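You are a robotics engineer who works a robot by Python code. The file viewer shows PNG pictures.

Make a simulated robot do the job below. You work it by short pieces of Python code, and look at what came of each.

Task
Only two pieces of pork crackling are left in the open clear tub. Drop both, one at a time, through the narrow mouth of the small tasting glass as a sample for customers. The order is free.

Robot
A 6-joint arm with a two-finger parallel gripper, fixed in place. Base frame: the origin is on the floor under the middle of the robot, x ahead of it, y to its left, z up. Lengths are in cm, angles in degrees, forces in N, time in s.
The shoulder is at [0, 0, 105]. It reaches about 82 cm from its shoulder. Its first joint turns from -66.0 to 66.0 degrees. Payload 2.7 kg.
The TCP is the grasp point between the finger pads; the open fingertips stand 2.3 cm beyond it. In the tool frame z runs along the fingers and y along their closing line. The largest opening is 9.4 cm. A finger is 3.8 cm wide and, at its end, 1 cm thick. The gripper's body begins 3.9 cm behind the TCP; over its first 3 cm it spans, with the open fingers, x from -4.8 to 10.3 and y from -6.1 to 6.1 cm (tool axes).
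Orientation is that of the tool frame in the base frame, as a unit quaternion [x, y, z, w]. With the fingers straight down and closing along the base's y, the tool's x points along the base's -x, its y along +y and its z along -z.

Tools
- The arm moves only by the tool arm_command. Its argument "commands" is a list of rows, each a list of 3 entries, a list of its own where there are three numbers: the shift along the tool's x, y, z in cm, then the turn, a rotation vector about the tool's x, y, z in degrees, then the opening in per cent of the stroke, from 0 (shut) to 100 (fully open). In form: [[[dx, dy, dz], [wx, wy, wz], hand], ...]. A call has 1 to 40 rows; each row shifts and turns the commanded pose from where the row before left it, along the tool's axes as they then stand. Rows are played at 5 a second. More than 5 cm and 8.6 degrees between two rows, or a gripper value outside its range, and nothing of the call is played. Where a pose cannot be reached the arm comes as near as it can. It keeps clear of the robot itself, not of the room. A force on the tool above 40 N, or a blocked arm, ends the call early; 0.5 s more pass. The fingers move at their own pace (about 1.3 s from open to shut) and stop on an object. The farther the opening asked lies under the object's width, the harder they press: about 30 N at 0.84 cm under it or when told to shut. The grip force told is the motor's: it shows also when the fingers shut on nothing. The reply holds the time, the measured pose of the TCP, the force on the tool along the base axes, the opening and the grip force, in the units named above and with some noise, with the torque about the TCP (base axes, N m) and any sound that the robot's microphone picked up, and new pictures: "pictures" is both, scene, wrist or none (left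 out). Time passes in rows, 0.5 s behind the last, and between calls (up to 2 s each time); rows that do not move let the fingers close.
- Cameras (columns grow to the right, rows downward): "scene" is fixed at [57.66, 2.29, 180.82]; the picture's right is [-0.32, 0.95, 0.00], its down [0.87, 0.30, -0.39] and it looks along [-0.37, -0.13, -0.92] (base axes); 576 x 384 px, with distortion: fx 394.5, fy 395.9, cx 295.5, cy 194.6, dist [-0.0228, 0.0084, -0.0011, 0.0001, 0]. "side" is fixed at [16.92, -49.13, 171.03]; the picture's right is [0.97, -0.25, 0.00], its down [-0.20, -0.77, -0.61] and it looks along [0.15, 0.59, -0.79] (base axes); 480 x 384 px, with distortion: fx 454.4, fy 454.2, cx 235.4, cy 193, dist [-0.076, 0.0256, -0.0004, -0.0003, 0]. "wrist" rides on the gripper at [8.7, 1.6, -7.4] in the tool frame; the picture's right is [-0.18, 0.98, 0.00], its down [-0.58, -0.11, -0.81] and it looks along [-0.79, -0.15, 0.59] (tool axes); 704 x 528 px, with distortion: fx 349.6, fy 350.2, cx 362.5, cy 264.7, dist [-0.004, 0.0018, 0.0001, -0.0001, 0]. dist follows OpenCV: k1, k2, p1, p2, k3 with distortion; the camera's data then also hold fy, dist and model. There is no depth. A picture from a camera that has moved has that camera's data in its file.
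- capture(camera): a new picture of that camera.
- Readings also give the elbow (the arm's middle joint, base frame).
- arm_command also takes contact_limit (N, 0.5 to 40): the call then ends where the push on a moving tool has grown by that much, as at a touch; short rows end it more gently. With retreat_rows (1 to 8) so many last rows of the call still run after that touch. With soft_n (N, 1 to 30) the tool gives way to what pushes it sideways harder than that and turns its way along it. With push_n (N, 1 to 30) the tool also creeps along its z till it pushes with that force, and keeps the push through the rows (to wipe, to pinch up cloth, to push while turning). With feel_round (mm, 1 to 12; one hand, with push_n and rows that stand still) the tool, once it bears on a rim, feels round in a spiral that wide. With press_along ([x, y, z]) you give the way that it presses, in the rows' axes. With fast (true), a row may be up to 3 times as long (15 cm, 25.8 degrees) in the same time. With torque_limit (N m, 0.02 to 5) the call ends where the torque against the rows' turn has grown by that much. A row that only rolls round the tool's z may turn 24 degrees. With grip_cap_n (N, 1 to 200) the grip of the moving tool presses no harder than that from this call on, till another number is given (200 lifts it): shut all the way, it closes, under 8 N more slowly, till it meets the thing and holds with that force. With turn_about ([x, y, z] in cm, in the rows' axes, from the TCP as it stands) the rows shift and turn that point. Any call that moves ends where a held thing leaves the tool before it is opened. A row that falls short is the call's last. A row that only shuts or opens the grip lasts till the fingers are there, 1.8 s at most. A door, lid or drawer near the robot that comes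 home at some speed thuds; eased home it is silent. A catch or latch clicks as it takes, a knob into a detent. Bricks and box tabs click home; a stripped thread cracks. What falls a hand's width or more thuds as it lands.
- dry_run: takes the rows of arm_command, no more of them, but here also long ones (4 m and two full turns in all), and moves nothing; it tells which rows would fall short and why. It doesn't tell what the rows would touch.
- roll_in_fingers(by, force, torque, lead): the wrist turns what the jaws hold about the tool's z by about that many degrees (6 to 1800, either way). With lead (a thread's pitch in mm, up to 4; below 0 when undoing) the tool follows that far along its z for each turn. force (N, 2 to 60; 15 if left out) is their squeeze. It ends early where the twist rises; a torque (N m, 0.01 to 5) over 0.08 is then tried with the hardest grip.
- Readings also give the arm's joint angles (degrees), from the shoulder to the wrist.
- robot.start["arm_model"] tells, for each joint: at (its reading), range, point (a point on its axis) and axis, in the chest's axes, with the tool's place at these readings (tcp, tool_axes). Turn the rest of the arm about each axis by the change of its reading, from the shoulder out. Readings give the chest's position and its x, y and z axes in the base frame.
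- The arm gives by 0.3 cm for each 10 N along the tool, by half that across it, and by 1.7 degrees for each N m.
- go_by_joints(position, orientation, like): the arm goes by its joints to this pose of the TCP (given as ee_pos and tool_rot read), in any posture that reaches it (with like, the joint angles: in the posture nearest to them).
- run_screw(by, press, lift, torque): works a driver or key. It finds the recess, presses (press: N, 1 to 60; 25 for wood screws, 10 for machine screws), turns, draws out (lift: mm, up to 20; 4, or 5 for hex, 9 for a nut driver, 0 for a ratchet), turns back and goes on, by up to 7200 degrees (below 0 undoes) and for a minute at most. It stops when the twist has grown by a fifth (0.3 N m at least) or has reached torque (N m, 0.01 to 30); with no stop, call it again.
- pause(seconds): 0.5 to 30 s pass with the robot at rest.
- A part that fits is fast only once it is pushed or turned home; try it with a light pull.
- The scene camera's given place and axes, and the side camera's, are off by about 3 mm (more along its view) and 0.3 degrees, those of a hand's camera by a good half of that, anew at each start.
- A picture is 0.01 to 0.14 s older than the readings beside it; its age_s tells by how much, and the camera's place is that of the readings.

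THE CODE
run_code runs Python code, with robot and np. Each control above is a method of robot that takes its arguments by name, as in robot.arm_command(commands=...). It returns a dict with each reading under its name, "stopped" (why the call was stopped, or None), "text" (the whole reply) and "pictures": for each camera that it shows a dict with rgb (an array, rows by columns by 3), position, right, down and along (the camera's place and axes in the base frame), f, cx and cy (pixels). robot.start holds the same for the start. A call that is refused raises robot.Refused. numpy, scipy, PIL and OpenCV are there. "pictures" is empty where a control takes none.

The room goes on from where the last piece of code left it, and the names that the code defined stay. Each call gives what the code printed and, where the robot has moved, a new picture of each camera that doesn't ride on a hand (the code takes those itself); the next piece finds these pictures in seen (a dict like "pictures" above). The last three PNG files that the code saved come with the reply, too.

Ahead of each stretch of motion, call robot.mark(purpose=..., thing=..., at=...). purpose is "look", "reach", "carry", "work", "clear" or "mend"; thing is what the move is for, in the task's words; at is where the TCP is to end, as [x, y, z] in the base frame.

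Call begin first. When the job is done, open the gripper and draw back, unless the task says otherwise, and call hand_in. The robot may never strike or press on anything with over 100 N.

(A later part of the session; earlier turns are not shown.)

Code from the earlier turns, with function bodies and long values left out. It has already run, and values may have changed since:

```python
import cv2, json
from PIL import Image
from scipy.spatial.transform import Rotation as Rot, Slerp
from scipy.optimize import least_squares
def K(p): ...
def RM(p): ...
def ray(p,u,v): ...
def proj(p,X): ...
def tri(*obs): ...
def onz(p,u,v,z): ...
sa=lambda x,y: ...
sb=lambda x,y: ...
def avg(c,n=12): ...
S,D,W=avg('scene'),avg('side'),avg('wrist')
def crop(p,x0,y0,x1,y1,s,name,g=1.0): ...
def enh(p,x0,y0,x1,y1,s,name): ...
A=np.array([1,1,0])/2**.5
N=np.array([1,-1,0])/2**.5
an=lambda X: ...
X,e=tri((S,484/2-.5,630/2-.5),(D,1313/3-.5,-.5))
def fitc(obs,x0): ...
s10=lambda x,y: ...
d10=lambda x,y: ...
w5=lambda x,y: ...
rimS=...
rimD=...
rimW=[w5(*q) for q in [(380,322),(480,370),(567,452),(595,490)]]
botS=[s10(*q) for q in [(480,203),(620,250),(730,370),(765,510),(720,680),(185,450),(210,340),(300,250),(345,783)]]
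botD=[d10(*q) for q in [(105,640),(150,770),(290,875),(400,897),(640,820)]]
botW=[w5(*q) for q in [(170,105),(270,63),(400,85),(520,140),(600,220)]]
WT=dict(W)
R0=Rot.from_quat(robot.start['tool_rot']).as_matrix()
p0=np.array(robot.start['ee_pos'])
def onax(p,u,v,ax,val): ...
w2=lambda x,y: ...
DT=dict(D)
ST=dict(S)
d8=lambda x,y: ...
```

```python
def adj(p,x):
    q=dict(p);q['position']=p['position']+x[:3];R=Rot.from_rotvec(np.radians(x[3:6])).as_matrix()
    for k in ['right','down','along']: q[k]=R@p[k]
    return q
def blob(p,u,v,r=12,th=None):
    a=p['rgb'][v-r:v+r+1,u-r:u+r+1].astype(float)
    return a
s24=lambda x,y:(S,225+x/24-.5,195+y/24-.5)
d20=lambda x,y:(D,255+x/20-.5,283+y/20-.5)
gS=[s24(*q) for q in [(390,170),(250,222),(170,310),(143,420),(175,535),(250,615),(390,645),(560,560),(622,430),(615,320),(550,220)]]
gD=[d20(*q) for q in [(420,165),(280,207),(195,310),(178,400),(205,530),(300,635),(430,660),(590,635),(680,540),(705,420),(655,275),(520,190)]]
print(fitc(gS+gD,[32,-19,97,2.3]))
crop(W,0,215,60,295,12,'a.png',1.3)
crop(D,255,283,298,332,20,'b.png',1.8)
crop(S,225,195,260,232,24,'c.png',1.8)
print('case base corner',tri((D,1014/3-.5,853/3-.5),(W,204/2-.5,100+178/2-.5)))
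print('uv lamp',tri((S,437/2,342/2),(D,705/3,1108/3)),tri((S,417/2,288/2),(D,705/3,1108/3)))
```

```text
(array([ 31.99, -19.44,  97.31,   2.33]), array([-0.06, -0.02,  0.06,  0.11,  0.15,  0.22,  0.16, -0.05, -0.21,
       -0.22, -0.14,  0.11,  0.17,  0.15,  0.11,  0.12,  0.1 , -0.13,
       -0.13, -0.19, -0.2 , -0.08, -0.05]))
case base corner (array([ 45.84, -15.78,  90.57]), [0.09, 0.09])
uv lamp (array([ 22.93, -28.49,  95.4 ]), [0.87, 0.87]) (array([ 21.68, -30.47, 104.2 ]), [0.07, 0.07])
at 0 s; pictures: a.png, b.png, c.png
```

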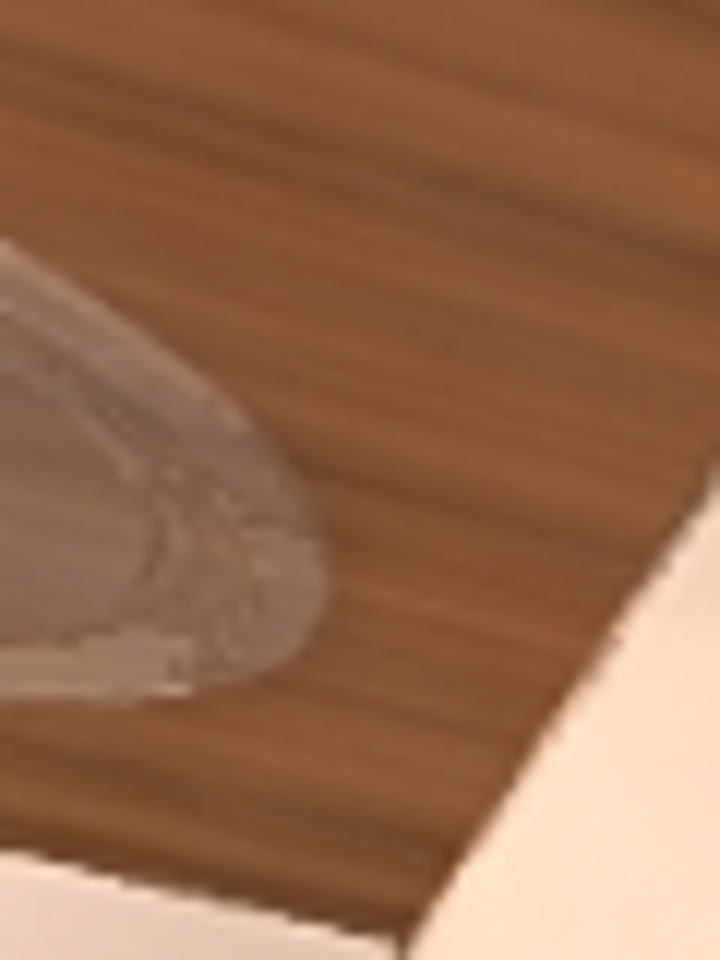

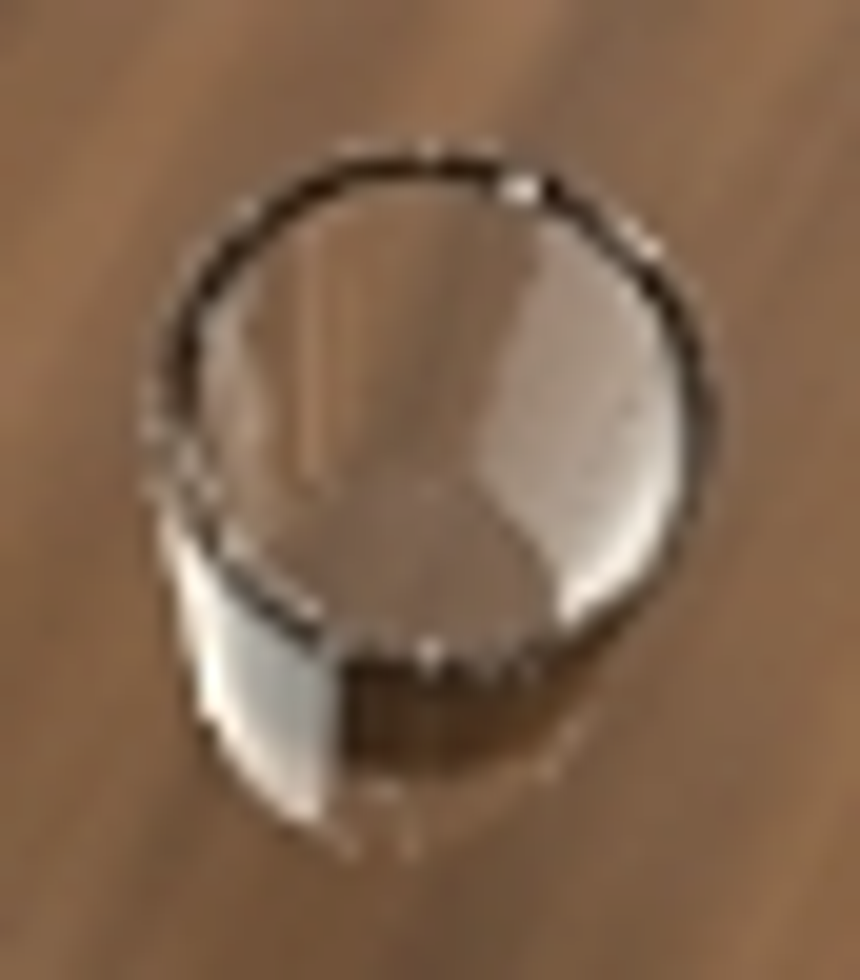

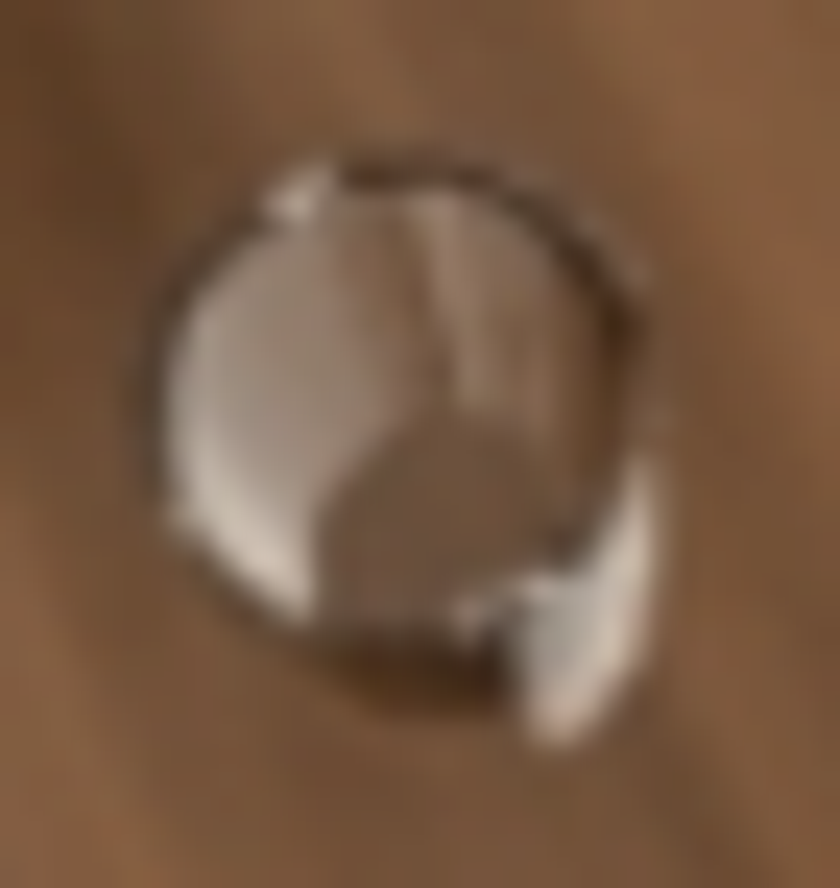

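```python
from scipy.interpolate import CubicSpline, PchipInterpolator
RD=Rot.from_quat([0,1,0,0])
def ori(yaw,pitch=0,roll=0):
    # yaw about base z; pitch>0: fingers swing to tool -x (camera side goes down); roll>0: fingers swing to tool +y
    return Rot.from_euler('z',yaw,degrees=True)*RD*Rot.from_euler('y',-pitch,degrees=True)*Rot.from_euler('x',-roll,degrees=True)
last=robot.start
def cur(): return np.array(last['ee_pos'],float),Rot.from_quat(last['tool_rot'])
def rows_from(poses,hands,start=None):
    p,R=start or cur();rows=[]
    for (q,Q),h in zip(poses,hands):
        rows.append([[round(float(v),4) for v in R.inv().apply(q-p)],[round(float(v),4) for v in np.degrees((R.inv()*Q).as_rotvec())],float(h)]);p,R=q,Q
    return rows
ease=lambda t:(1-np.cos(np.pi*np.clip(t,0,1)))/2
def bez(P,t):
    P=[np.array(p,float) for p in P]
    while len(P)>1:P=[a*(1-t)+b*t for a,b in zip(P,P[1:])]
    return P[0]
def sl(R0,R1,t): return R0*Rot.from_rotvec((R0.inv()*R1).as_rotvec()*t)
pct=lambda w:w/9.4*100
p,R=cur();tgt=np.array([51.2,1.9,105.])-1.0*N;Rt=ori(-45)
n=14
poses=[(bez([p,tgt+[-2,2,5],tgt],ease(i/n)),sl(R,Rt,ease(i/n))) for i in range(1,n+1)]
hands=[100+(pct(3.6)-100)*min(1,i/9) for i in range(1,n+1)]
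rows=rows_from(poses,hands)
print(ori(-45,20,0).as_matrix().round(2),ori(-45,0,20).as_matrix().round(2))
print(robot.dry_run(commands=rows)['text'])
robot.mark(purpose='reach',thing='pork crackling in the tub',at=tgt.round(1).tolist())
last=robot.arm_command(commands=rows);print(last['text'],tgt,Rt.as_quat())
L1=last
W1,S1,D1=avg('wrist'),avg('scene'),avg('side')
crop(W1,0,0,704,528,2,'a.png')
```

```text
[[-0.66  0.71  0.24]
 [ 0.66  0.71 -0.24]
 [-0.34  0.   -0.94]] [[-0.71  0.66  0.24]
 [ 0.71  0.66  0.24]
 [ 0.    0.34 -0.94]]
every row is in reach
time: 3.3
ee_pos: [50.49, 2.5, 104.92]
tool_rot: [0.384, 0.923, 0.0, -0.001]
contact_force: [0.2, -0.2, -0.1]
wrist_torque: [-0.01, 0.0, -0.01]
width: 3.64
grip_force: 0.0
joint angles: [-8.4, 32.0, 0.0, 78.4, 0.1, 69.7, 53.5]
elbow: [19.26, 2.84, 130.39]
joints allow a turn about the tool's z of: [110.0, -220.0]
chest position: [-0.12, -0.0, 105.03]
chest axes: [[1.0, 0.0, 0.0], [0.0, 1.0, 0.0], [0.0, 0.0, 1.0]] [ 50.49289322   2.60710678 105.        ] [0.38268343 0.92387953 0.         0.        ]
at 3 s; pictures: scene, side, a.png
```

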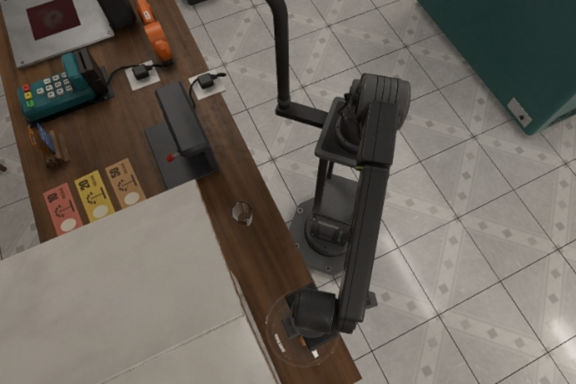

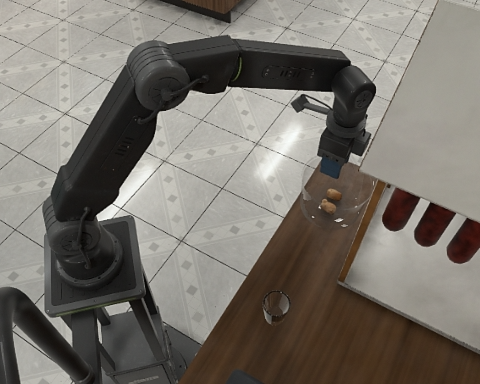

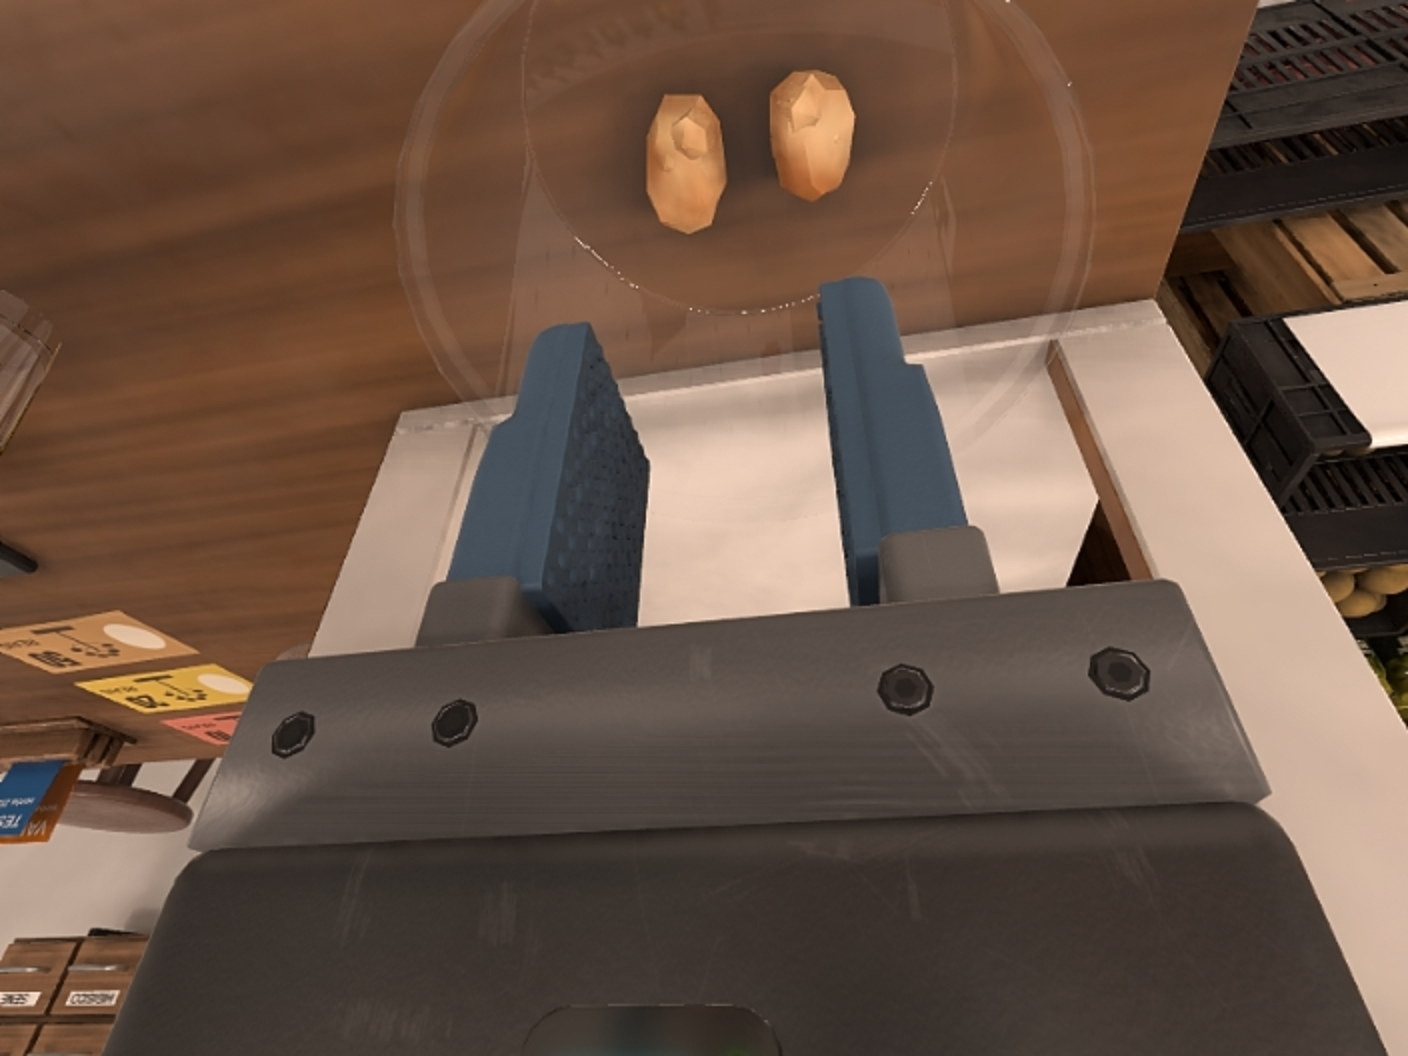

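```python
print({k:v for k,v in W1.items() if k!='rgb'})
crop(W1,305,20,445,130,9,'a.png');enh(W1,180,0,600,240,3,'b.png');crop(D,312,180,350,222,24,'c.png',1.3)
w1=lambda x,y:(W1,x/2-.5,y/2-.5)
print('p1',tri(s10(435,428),d10(385,675),w1(686,165)),tri(d10(385,675),w1(686,165)))
print('p2',tri(s10(525,590),d10(442,545),w1(812,134),w5(447,316)),tri(w1(812,134),w5(447,316)))
print('case',tri(w1(403,413),(W,204/2-.5,100+178/2-.5)),tri(w1(1155,299),w5(692,575)),tri(w1(403,413),(D,1014/3-.5,853/3-.5)))
```

```text
{'position': array([ 45.56,   9.87, 112.36]), 'right': array([8.269e-01, 5.624e-01, 5.000e-04]), 'down': array([ 0.3338, -0.4913,  0.8045]), 'along': array([ 0.4527, -0.665 , -0.5939]), 'f': 349.6, 'cx': 362.5, 'cy': 264.7, 'fy': 350.2, 'dist': array([-0.004 ,  0.0018,  0.0001, -0.0001,  0.    ]), 'model': 'radial', 'age_s': 0.028}
p1 (array([50.16,  0.77, 92.17]), [0.47, 0.22, 0.3]) (array([50.19,  1.07, 92.11]), [0.02, 0.02])
p2 (array([52.59,  3.63, 92.14]), [0.47, 0.33, 0.12, 0.21]) (array([52.73,  3.6 , 91.72]), [0.04, 0.04])
case (array([ 46.01, -16.11,  90.06]), [0.14, 0.14]) (array([67.22,  5.86, 90.43]), [0.02, 0.02]) (array([ 46.01, -15.63,  90.3 ]), [0.02, 0.02])
at 3 s; pictures: a.png, b.png, c.png
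```

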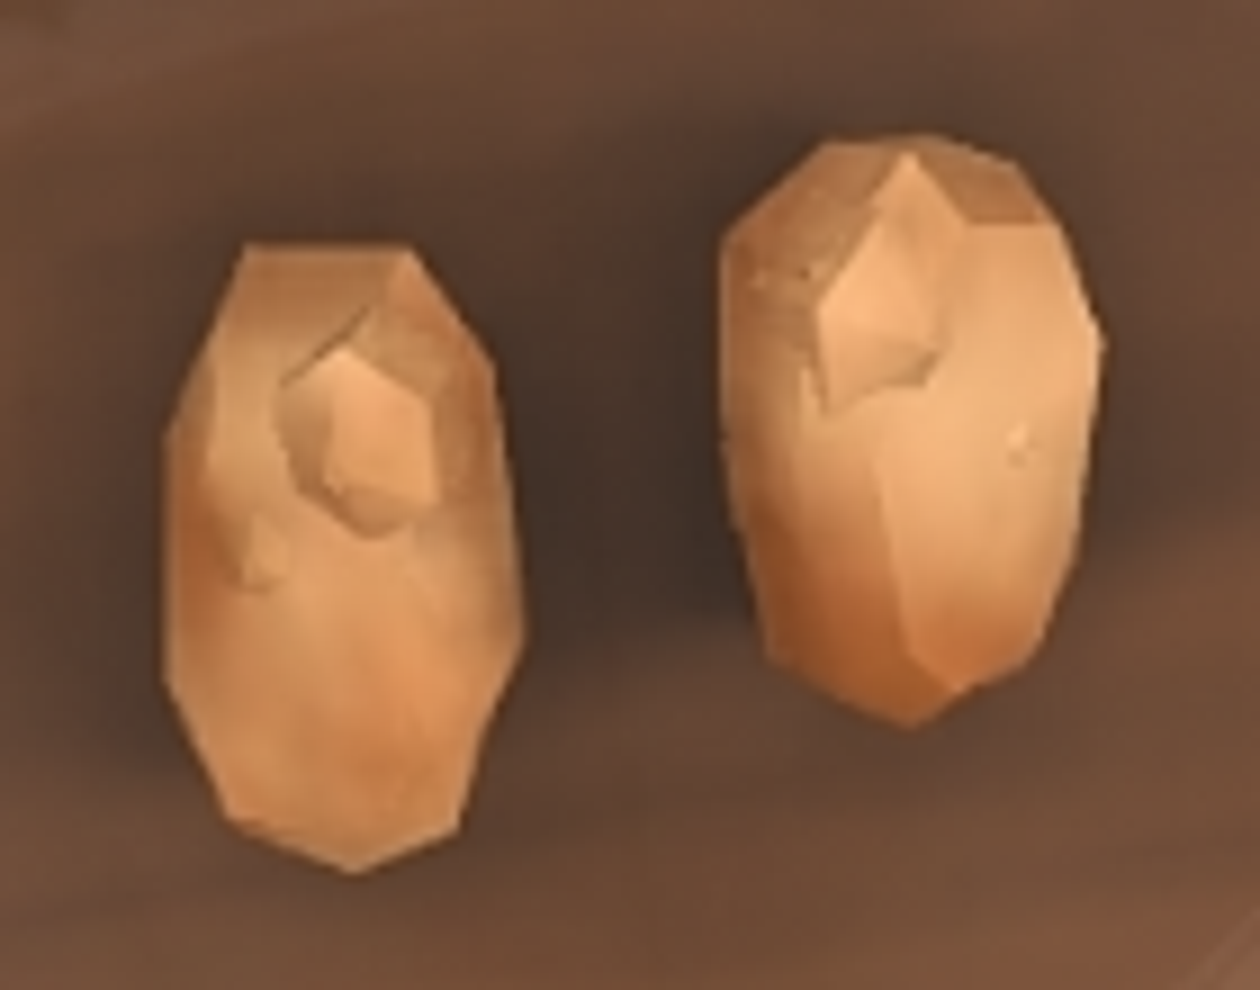

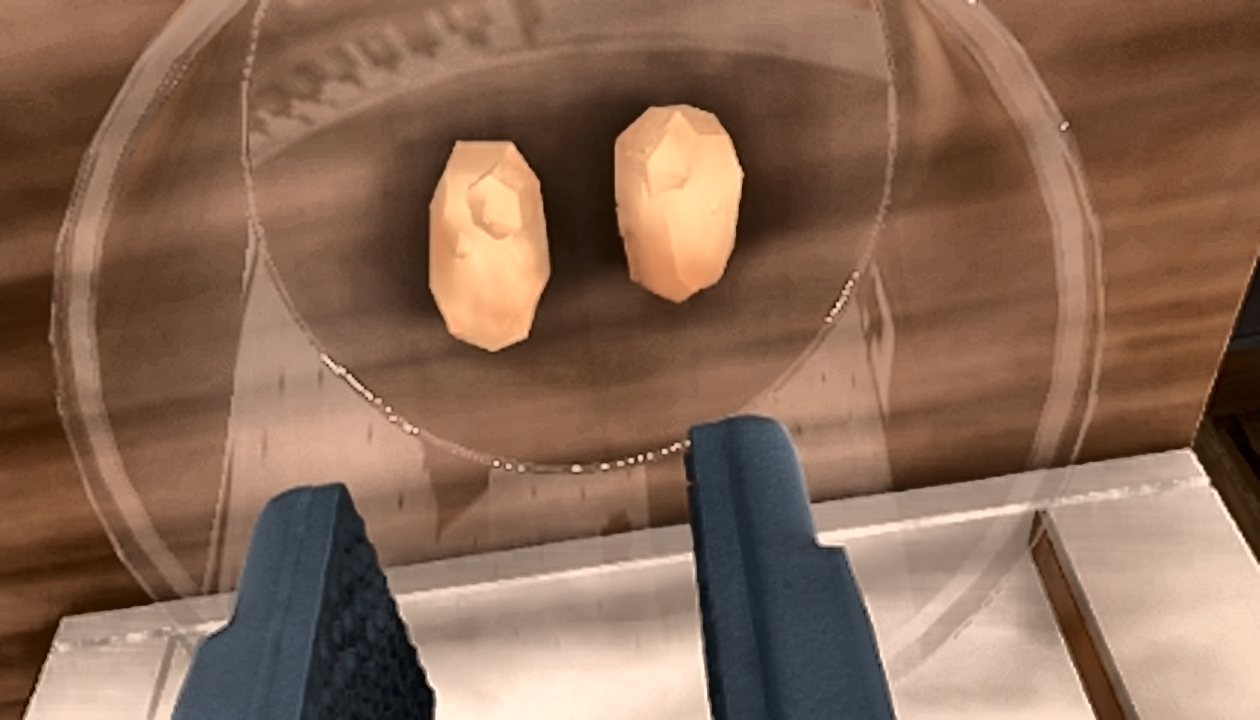

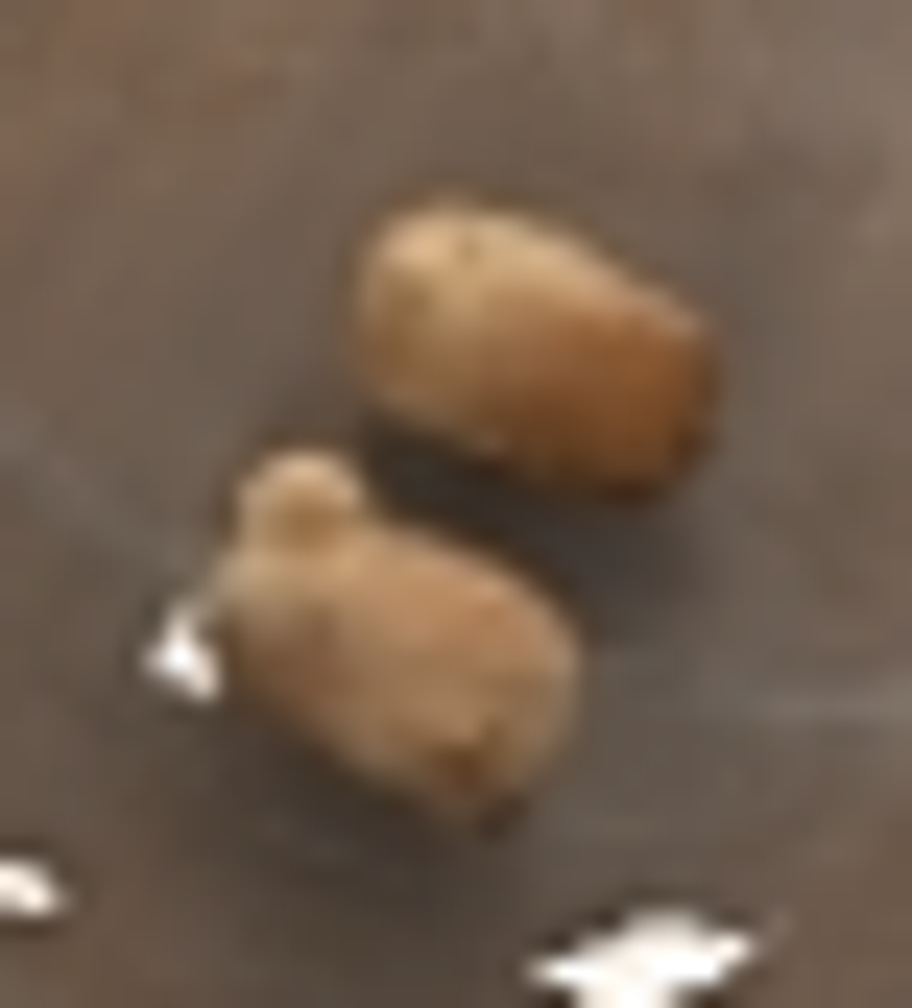

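```python
w3=lambda x,y:('W1',180+x/3-.5,y/3-.5)
w9=lambda x,y:('W1',305+x/9-.5,20+y/9-.5)
cams={'S':S,'D':D,'W':W,'W1':W1}
nm=lambda o:([k for k,v in cams.items() if v is o[0]][0],o[1],o[2]) if not isinstance(o[0],str) else o
pts={'p1':[s10(435,428),d10(385,675),w1(686,165)],
 'p2':[s10(525,590),d10(442,545),w1(812,134),w5(447,316)],
 'knob':[s10(490,405),d10(345,608),w9(365,430)],
 'c1':[w1(403,413),(W,204/2-.5,100+178/2-.5),(D,1014/3-.5,853/3-.5)],
 'c2':[w1(1155,299),w5(692,575)],
 'c3':[w3(1043,512),w5(583,570)],
 'cc':[(S,210+760/5-.5,180+993/5-.5),d10(362,125),w5(948,300)],
 'roof':[(S,394/2-.5,359/2-.5),(D,1077/3-.5,509/3-.5)]}
pts={k:[nm(o) for o in v] for k,v in pts.items()}
rimW1=[w3(*q) for q in [(200,10),(130,110),(90,220),(80,320),(95,440),(150,555),(960,25),(1040,140),(1070,260),(1065,380),(1030,510),(950,625)]]
floorW1=[w3(*q) for q in [(258,20),(245,120),(258,230),(330,362),(410,430),(510,466),(600,466),(685,443),(830,318),(880,230),(893,120),(880,20)]]
circ={'rim':([nm(o) for o in rimS+rimD+rimW]+rimW1,[51.2,1.9,99.8,7.3]),'floor':([nm(o) for o in botS]+floorW1,[51.2,1.9,90.8,6.3]),'glass':([nm(o) for o in gS+gD]+[('W',x/12-.5,215+y/12-.5) for x,y in [(290,590),(250,660),(200,490)]],[32,-19.4,97,2.3])}
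def adjw(p,m,x):
    q=dict(p);C=RM(p).T
    return adj(p,np.r_[C@m[:3]+x[:3],C@m[3:]+x[3:]])
def bundle():
    ck=list(cams);x0=[np.zeros(6*len(ck)+6)]
    for k,v in pts.items():x0.append(tri(*[(cams[c],u,w) for c,u,w in v])[0])
    for k,v in circ.items():x0.append(np.array(v[1],float))
    x0=np.concatenate(x0)
    def un(x):
        m=x[:6];C={c:(adjw(cams[c],m,x[6+6*i:12+6*i]) if c[0]=='W' else adj(cams[c],x[6+6*i:12+6*i])) for i,c in enumerate(ck)}
        j=6+6*len(ck);Pn={};Cn={}
        for k in pts:Pn[k]=x[j:j+3];j+=3
        for k in circ:Cn[k]=x[j:j+4];j+=4
        return m,C,Pn,Cn
    def f(x):
        m,C,Pn,Cn=un(x);r=[m/.17]
        for i,c in enumerate(ck): r.append(x[6+6*i:12+6*i]/(.08 if c[0]=='W' else .33))
        for k,v in pts.items():
            for c,u,w in v:r.append((proj(C[c],Pn[k])[0]-[u,w])/(1.0 if c[0]=='W' else .7))
        for k,v in circ.items():
            q=Cn[k]
            for c,u,w in v[0]:r.append([(np.linalg.norm(onz(C[c],u,w,q[2])[:2]-q[:2])-q[3])/(.2 if c in('S','D') else .3 if c=='W' else .08)])
        r.append((Cn['rim'][:2]-Cn['floor'][:2])/.02)
        for c,u,w,X,s in known: r.append((proj(C[c],X)[0]-[u,w])/s)
        return np.concatenate(r)
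    s=least_squares(f,x0,loss='soft_l1');return un(s.x),s
R1=Rot.from_quat(L1['tool_rot']);q1=np.array(L1['ee_pos'])
known=[('D',130+600/8-.5,682/8-.5,p0+R0@[1.9,-5.6,2.3],1.2),('D',130+757/8-.5,655/8-.5,p0+R0@[-1.9,-5.6,2.3],1.2),
 ('S',410+132/7-.5,140+668/7-.5,p0+R0@[-1.9,-4.7,2.3],1.2),('S',410+530/7-.5,140+797/7-.5,p0+R0@[-1.9,4.7,2.3],1.2),
 ('W1',588/2-.5,322/2-.5,q1+R1.apply([1.9,-1.82,2.3]),3),('W1',821/2-.5,284/2-.5,q1+R1.apply([1.9,1.82,2.3]),3)]
(m,C,Pn,Cn),s=bundle()
print(s.x[:30].reshape(-1,6).round(2),s.cost,len(s.fun))
for k,v in Pn.items():print(k,v.round(2),an(v))
for k,v in Cn.items():print(k,v.round(2),an(v[:3]))
o1=[(245,243),(413,245),(495,360),(527,640),(460,830),(355,875),(230,820),(165,680),(165,430)]
o2=[(825,142),(930,135),(1015,163),(1060,225),(1103,345),(1080,555),(1030,665),(912,730),(765,655),(722,450),(722,240)]
for o,k in((o1,'p1'),(o2,'p2')):print(np.array([an(onz(C['W1'],*w9(*q)[1:],Pn[k][2])) for q in o])[:,:2].tolist())
q=Cn['rim']
print('rim inner/outer',[np.linalg.norm(onz(C['W1'],*w3(*e)[1:],q[2])[:2]-q[:2]).round(2) for e in [(97,320),(52,320),(1056,290),(1103,290)]])
```

```text
[[-0.08 -0.01  0.08  0.06  0.03  0.46]
 [ 0.42  0.04  0.5   0.1   0.03  0.21]
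 [ 0.44  0.72 -0.4  -0.77  0.1  -0.08]
 [ 0.    0.   -0.04  0.15  0.01 -0.01]
 [-0.01 -0.02  0.03 -0.03  0.03 -0.  ]] 211.19840557903757 174
p1 [50.42  0.57 91.06] [36.06 35.25 91.06]
p2 [52.95  3.42 91.18] [39.86 35.02 91.18]
knob [49.86  1.79 92.11] [36.52 33.99 92.11]
c1 [ 45.97 -16.15  89.72] [21.09 43.92 89.72]
c2 [68.31  5.56 89.42] [52.23 44.37 89.42]
c3 [65.99  2.5  90.37] [48.43 44.89 90.37]
cc [56.64 16.9  89.46] [52.   28.1  89.46]
roof [ 39.88 -19.02 129.78] [ 14.75  41.64 129.78]
rim [51.58  1.67 98.81  7.25] [37.65 35.29 98.81]
floor [51.58  1.67 89.73  6.49] [37.65 35.29 89.73]
glass [ 32.29 -19.77  97.23   2.35] [ 8.86 36.81 97.23]
[[35.93, 33.22], [36.95, 33.43], [37.31, 34.18], [37.17, 35.98], [36.44, 37.23], [35.63, 37.41], [34.85, 36.83], [34.68, 35.77], [35.14, 34.19]]
[[39.51, 33.31], [40.13, 33.4], [40.62, 33.65], [40.87, 34.04], [41.1, 34.79], [40.89, 36.07], [40.52, 36.75], [39.68, 37.05], [38.75, 36.33], [38.65, 34.95], [38.83, 33.73]]
rim inner/outer [np.float64(6.99), np.float64(7.55), np.float64(6.93), np.float64(7.49)]
at 3 s; pictures: none, as the robot has not moved
```

```python
def report():
    for k,v in pts.items():print(k,[(c,(proj(C[c],Pn[k])[0]-[u,w]).round(1).tolist()) for c,u,w in v])
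    for k,v in circ.items():
        q=Cn[k];print(k,[(c,round(float(np.linalg.norm(onz(C[c],u,w,q[2])[:2]-q[:2])-q[3]),2)) for c,u,w in v[0]])
    for c,u,w,X,s_ in known:print(c,(proj(C[c],X)[0]-[u,w]).round(1),(proj(cams[c],X)[0]-[u,w]).round(1))
report()
def ov(p,Xs,x0,y0,x1,y1,s,name,g=1.3,lines=()):
    im=np.array(crop(p,x0,y0,x1,y1,s,name,g))
    for X in Xs:
        u=(proj(p,X)[0]+.5-[x0,y0])*s;cv2.circle(im,(int(u[0]),int(u[1])),3,(255,0,0),-1)
    for L in lines:
        u=((proj(p,L)+.5-[x0,y0])*s).astype(np.int32);cv2.polylines(im,[u],False,(0,255,0),1)
    Image.fromarray(im).save(name)
def fpts(p,R,w): return [p+R.apply([x,sg*y,z]) for x in(-1.9,1.9) for sg in(-1,1) for y,z in((w/2,2.3),(w/2+.9,2.3),(w/2+1.3,-2.7))]+[p+R.apply([x,y,-3.9]) for x in(-2.55,2.55) for y in (-4.75,4.75)]
ov(D,fpts(p0,Rot.from_matrix(R0),9.4),170,10,250,100,10,'a.png')
ov(D1,fpts(q1,R1,3.64),285,90,385,190,10,'b.png')
ov(S,fpts(p0,Rot.from_matrix(R0),9.4),410,170,540,270,9,'c.png',1.8)
```

```text
p1 [('S', [0.6, 0.2]), ('D', [-0.4, 0.3]), ('W1', [0.1, 0.3])]
p2 [('S', [0.3, 0.0]), ('D', [-0.0, 0.3]), ('W1', [0.1, -0.0]), ('W', [-0.3, 0.3])]
knob [('S', [1.3, 1.4]), ('D', [-0.1, 0.3]), ('W1', [-0.3, 0.2])]
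c1 [('W1', [0.3, 0.0]), ('W', [0.0, 0.7]), ('D', [-1.5, 0.3])]
c2 [('W1', [-0.3, -0.1]), ('W', [0.6, 0.6])]
c3 [('W1', [-0.2, -0.0]), ('W', [0.5, 0.3])]
cc [('S', [0.2, 0.1]), ('D', [0.1, -0.1]), ('W', [-0.4, -0.2])]
roof [('S', [-0.2, 0.1]), ('D', [-0.2, -0.1])]
rim [('S', 0.07), ('S', -0.05), ('S', 0.2), ('S', 0.15), ('S', 0.02), ('S', 0.06), ('S', 0.06), ('S', 0.0), ('S', -0.02), ('S', 0.29), ('S', 0.15), ('S', -0.01), ('D', 0.16), ('D', 0.22), ('D', -0.01), ('D', 0.02), ('D', -0.05), ('D', -0.05), ('D', -0.1), ('D', -0.05), ('D', 0.08), ('D', -0.01), ('D', 0.02), ('W', 0.24), ('W', 0.17), ('W', -0.01), ('W', 0.11), ('W1', 0.12), ('W1', 0.07), ('W1', 0.01), ('W1', -0.04), ('W1', -0.05), ('W1', -0.08), ('W1', -0.08), ('W1', -0.07), ('W1', -0.12), ('W1', -0.15), ('W1', 0.02), ('W1', 0.18)]
floor [('S', 0.02), ('S', -0.05), ('S', -0.01), ('S', 0.02), ('S', 0.03), ('S', -0.06), ('S', 0.3), ('S', 0.17), ('S', -0.16), ('W1', -0.01), ('W1', -0.04), ('W1', -0.01), ('W1', -0.01), ('W1', 0.04), ('W1', 0.03), ('W1', -0.04), ('W1', -0.02), ('W1', -0.04), ('W1', 0.13), ('W1', 0.02), ('W1', -0.01)]
glass [('S', -0.16), ('S', -0.26), ('S', -0.23), ('S', -0.15), ('S', -0.01), ('S', 0.17), ('S', 0.25), ('S', 0.19), ('S', 0.06), ('S', -0.0), ('S', -0.04), ('D', -0.21), ('D', -0.07), ('D', 0.04), ('D', 0.09), ('D', 0.21), ('D', 0.28), ('D', 0.08), ('D', 0.04), ('D', -0.12), ('D', -0.26), ('D', -0.3), ('D', -0.37), ('W', 17.55), ('W', 19.26), ('W', 15.65)]
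D [-1.1 -0.7] [1.6 4.5]
D [-0.6 -0.7] [1.9 4.6]
S [-0.1  1.4] [0.8 2.4]
S [-2.6  0.2] [-1.1  1.2]
W1 [ 4.7 -0.3] [ 2.7 -0. ]
W1 [-2.2  0.1] [-4.7  1.4]
at 3 s; pictures: a.png, b.png, c.png
```

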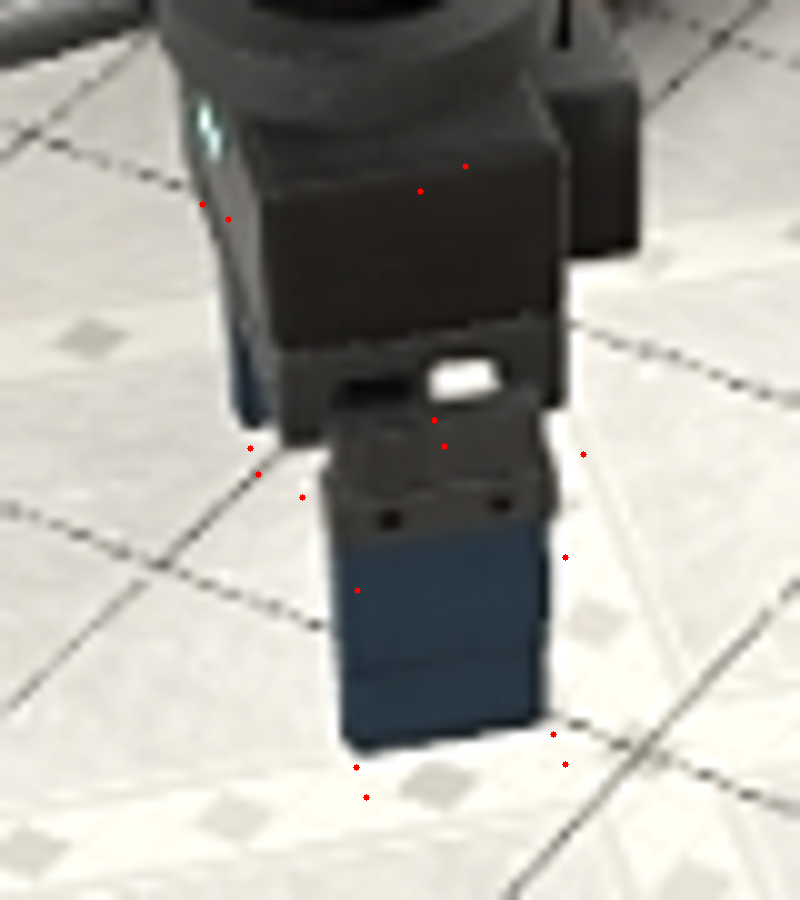

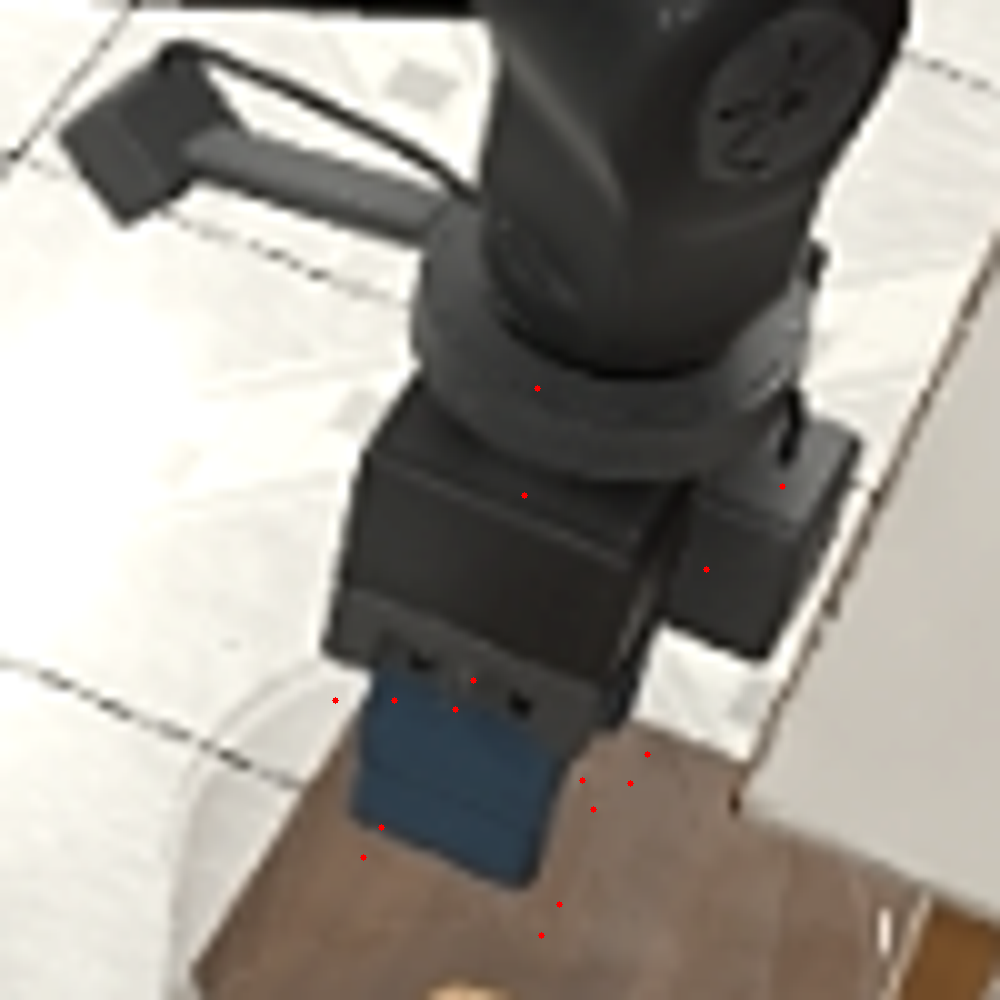

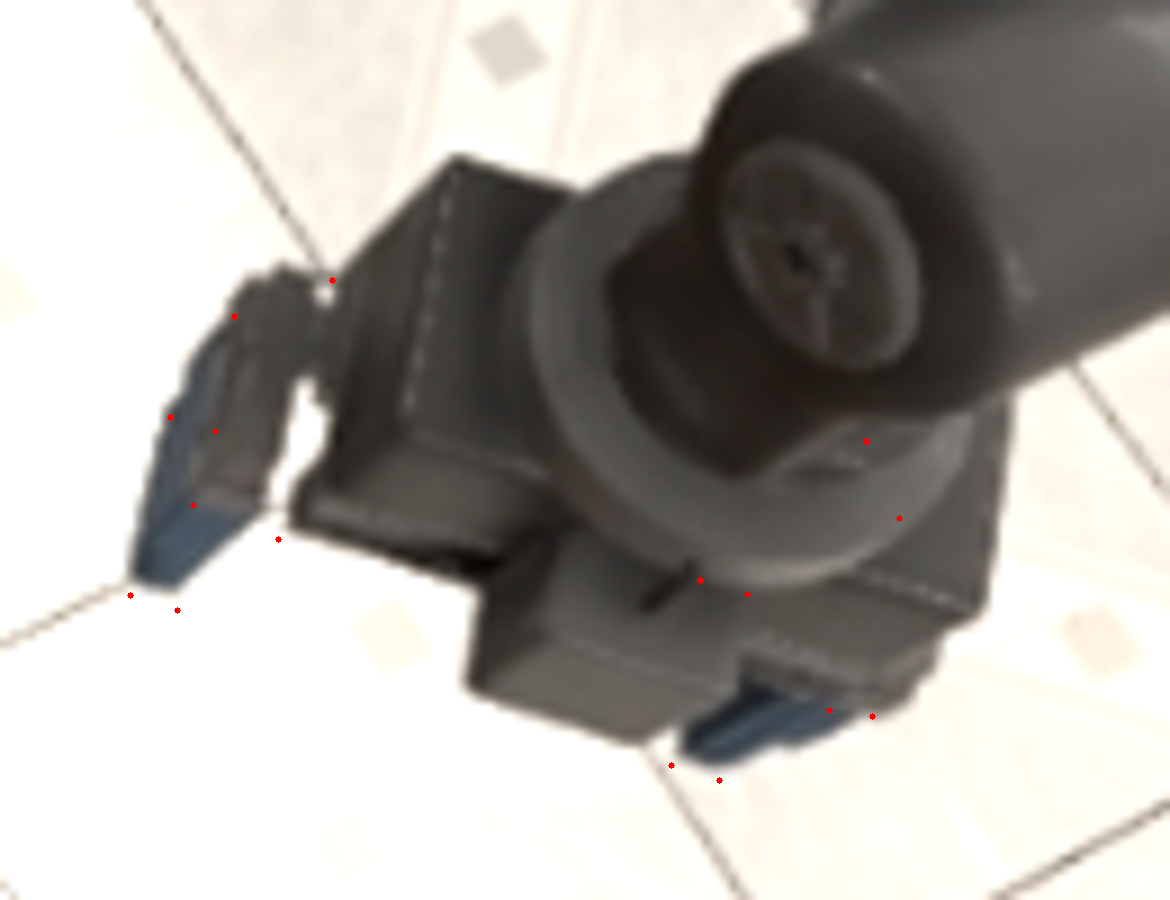

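```python
circ['glass']=([nm(o) for o in gS+gD],[32,-19.4,97,2.3])
known=[('D',170+358/10-.5,10+752/10-.5,p0+R0@[1.8,-5.55,2.25],.8),('D',170+545/10-.5,10+720/10-.5,p0+R0@[-1.8,-5.55,2.25],.8),
 ('D',170+283/10-.5,10+447/10-.5,p0+R0@[2.55,-4.7,-3.9],.8),('D',170+567/10-.5,10+405/10-.5,p0+R0@[-2.55,-4.7,-3.9],.8),
 ('D',285+352/10-.5,90+815/10-.5,q1+R1.apply([1.85,-2.67,2.25]),.8),('D',285+523/10-.5,90+890/10-.5,q1+R1.apply([-1.85,-2.67,2.25]),.8),
 ('D',285+322/10-.5,90+652/10-.5,q1+R1.apply([2.55,-4.7,-3.9]),.8),
 ('S',410+152/9-.5,170+587/9-.5,p0+R0@[-1.85,-5.15,2.25],.8),('S',410+700/9-.5,170+760/9-.5,p0+R0@[-1.85,5.15,2.25],.8),('S',410+289/9-.5,170+525/9-.5,p0+R0@[-2.55,-4.7,-3.9],1),
 ('W1',(588+821)/4-.5,(322+284)/4-.5,q1+R1.apply([1.9,0.04,2.3]),1.5)]
(m,C,Pn,Cn),s=bundle()
print(s.x[:30].reshape(-1,6).round(2),s.cost,len(s.fun))
for k,v in Pn.items():print(k,v.round(2),an(v))
for k,v in Cn.items():print(k,v.round(2),an(v[:3]))
for o,k in((o1,'p1'),(o2,'p2')):print(np.array([an(onz(C['W1'],*w9(*q)[1:],Pn[k][2])) for q in o])[:,:2].tolist())
q=Cn['rim']
print('rim inner/outer',[np.linalg.norm(onz(C['W1'],*w3(*e)[1:],q[2])[:2]-q[:2]).round(2) for e in [(97,320),(52,320),(1056,290),(1103,290)]])
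report()
print(np.sqrt(np.diag(np.linalg.inv(s.jac.T@s.jac)))[30:].round(2))
def cir(c,z,r):t=np.linspace(0,2*np.pi,60);return np.c_[c[0]+r*np.cos(t),c[1]+r*np.sin(t),0*t+z]
G=Cn['glass'];Ls=[cir(G,G[2],2.2),cir(G,G[2],2.52),cir(G,90,1.9),cir(G,91.3,1.5)]
ov(C['D'],[],255,283,298,332,20,'a.png',1.8,Ls);ov(C['S'],[],225,195,260,232,24,'b.png',1.8,Ls);ov(C['W1'],[],0,120,80,250,8,'c.png',1.5,Ls)
```

```text
[[-0.02  0.   -0.03 -0.    0.06  0.02]
 [ 0.25 -0.23 -0.1   0.34 -0.06  0.2 ]
 [ 0.02  0.07 -0.12 -0.53  0.01 -0.13]
 [-0.02  0.02 -0.03  0.03  0.03 -0.  ]
 [-0.   -0.03  0.03 -0.03 -0.01  0.01]] 19.31171472933365 181
p1 [50.43  0.58 91.08] [36.07 35.25 91.08]
p2 [52.92  3.46 91.29] [39.87 34.98 91.29]
knob [49.86  1.78 92.12] [36.52 34.   92.12]
c1 [ 46.07 -16.34  89.82] [21.02 44.13 89.82]
c2 [67.69  5.78 90.03] [51.95 43.78 90.03]
c3 [65.27  2.86 91.16] [48.17 44.13 91.16]
cc [56.6 16.9 89.6] [51.97 28.08 89.6 ]
roof [ 39.94 -18.95 129.45] [ 14.85  41.64 129.45]
rim [51.57  1.7  98.86  7.25] [37.67 35.26 98.86]
floor [51.57  1.7  89.85  6.48] [37.67 35.26 89.85]
glass [ 32.17 -19.63  95.93   2.35] [ 8.87 36.62 95.93]
[[35.92, 33.22], [36.94, 33.43], [37.31, 34.18], [37.18, 35.98], [36.46, 37.24], [35.64, 37.44], [34.85, 36.86], [34.68, 35.79], [35.13, 34.2]]
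[[39.51, 33.26], [40.13, 33.34], [40.62, 33.58], [40.87, 33.98], [41.1, 34.72], [40.9, 36.0], [40.53, 36.68], [39.7, 36.99], [38.77, 36.28], [38.66, 34.9], [38.83, 33.68]]
rim inner/outer [np.float64(6.97), np.float64(7.54), np.float64(6.96), np.float64(7.53)]
p1 [('S', [0.1, 0.0]), ('D', [-0.4, 0.1]), ('W1', [0.1, 0.2])]
p2 [('S', [0.1, -0.1]), ('D', [-0.1, -0.1]), ('W1', [0.1, 0.3]), ('W', [0.1, -0.6])]
knob [('S', [0.8, 1.2]), ('D', [-0.0, 0.2]), ('W1', [-0.3, 0.2])]
c1 [('W1', [0.3, 0.7]), ('W', [0.1, -0.7]), ('D', [-0.4, -0.1])]
c2 [('W1', [-0.1, -0.0]), ('W', [0.2, 0.2])]
c3 [('W1', [-0.1, -0.0]), ('W', [0.3, 0.2])]
cc [('S', [0.2, 0.1]), ('D', [0.0, 0.0]), ('W', [-0.3, -0.0])]
roof [('S', [-0.5, 0.3]), ('D', [-0.5, -0.1])]
rim [('S', -0.0), ('S', -0.14), ('S', 0.09), ('S', 0.04), ('S', -0.07), ('S', -0.03), ('S', 0.0), ('S', -0.04), ('S', -0.05), ('S', 0.27), ('S', 0.13), ('S', -0.07), ('D', 0.15), ('D', 0.22), ('D', 0.01), ('D', 0.06), ('D', 0.06), ('D', 0.09), ('D', 0.04), ('D', 0.06), ('D', 0.14), ('D', -0.01), ('D', 0.03), ('W', 0.03), ('W', 0.0), ('W', -0.11), ('W', 0.06), ('W1', 0.1), ('W1', 0.05), ('W1', -0.01), ('W1', -0.06), ('W1', -0.05), ('W1', -0.07), ('W1', -0.05), ('W1', -0.03), ('W1', -0.08), ('W1', -0.11), ('W1', 0.05), ('W1', 0.22)]
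floor [('S', -0.07), ('S', -0.09), ('S', -0.0), ('S', 0.05), ('S', 0.07), ('S', -0.18), ('S', 0.17), ('S', 0.06), ('S', -0.18), ('W1', 0.01), ('W1', -0.02), ('W1', 0.02), ('W1', 0.01), ('W1', 0.05), ('W1', 0.03), ('W1', -0.05), ('W1', -0.04), ('W1', -0.06), ('W1', 0.11), ('W1', 0.01), ('W1', -0.01)]
glass [('S', 0.03), ('S', -0.02), ('S', -0.0), ('S', 0.0), ('S', 0.03), ('S', 0.11), ('S', 0.09), ('S', -0.03), ('S', -0.11), ('S', -0.08), ('S', 0.01), ('D', 0.05), ('D', 0.07), ('D', 0.03), ('D', -0.01), ('D', 0.04), ('D', 0.08), ('D', -0.09), ('D', -0.02), ('D', -0.05), ('D', -0.07), ('D', -0.0), ('D', -0.06)]
D [-0.3 -0.4] [1.3 4.1]
D [-0.1 -0.4] [1.4 4.2]
D [0.3 0.2] [1.9 4.9]
D [0.1 0. ] [1.6 4.8]
D [ 0.2 -0.2] [1.5 4. ]
D [ 0.5 -0.1] [1.8 4.1]
D [0.2 0.4] [1.5 4.7]
S [ 0.4 -0.1] [0.4 1.5]
S [-0.5 -0.2] [-0.3  1.1]
S [-0.6  0.2] [-0.8  1.7]
W1 [-0.3 -0.5] [-1.1  0.7]
[0.09 0.1  0.2  0.1  0.08 0.2  0.09 0.1  0.22 0.11 0.14 0.18 0.73 0.18
 0.72 0.76 0.29 0.79 0.14 0.13 0.25 0.14 0.15 0.2  0.07 0.07 0.12 0.04
 0.07 0.07 0.2  0.06 0.11 0.12 0.23 0.05]
at 3 s; pictures: a.png, b.png, c.png
```

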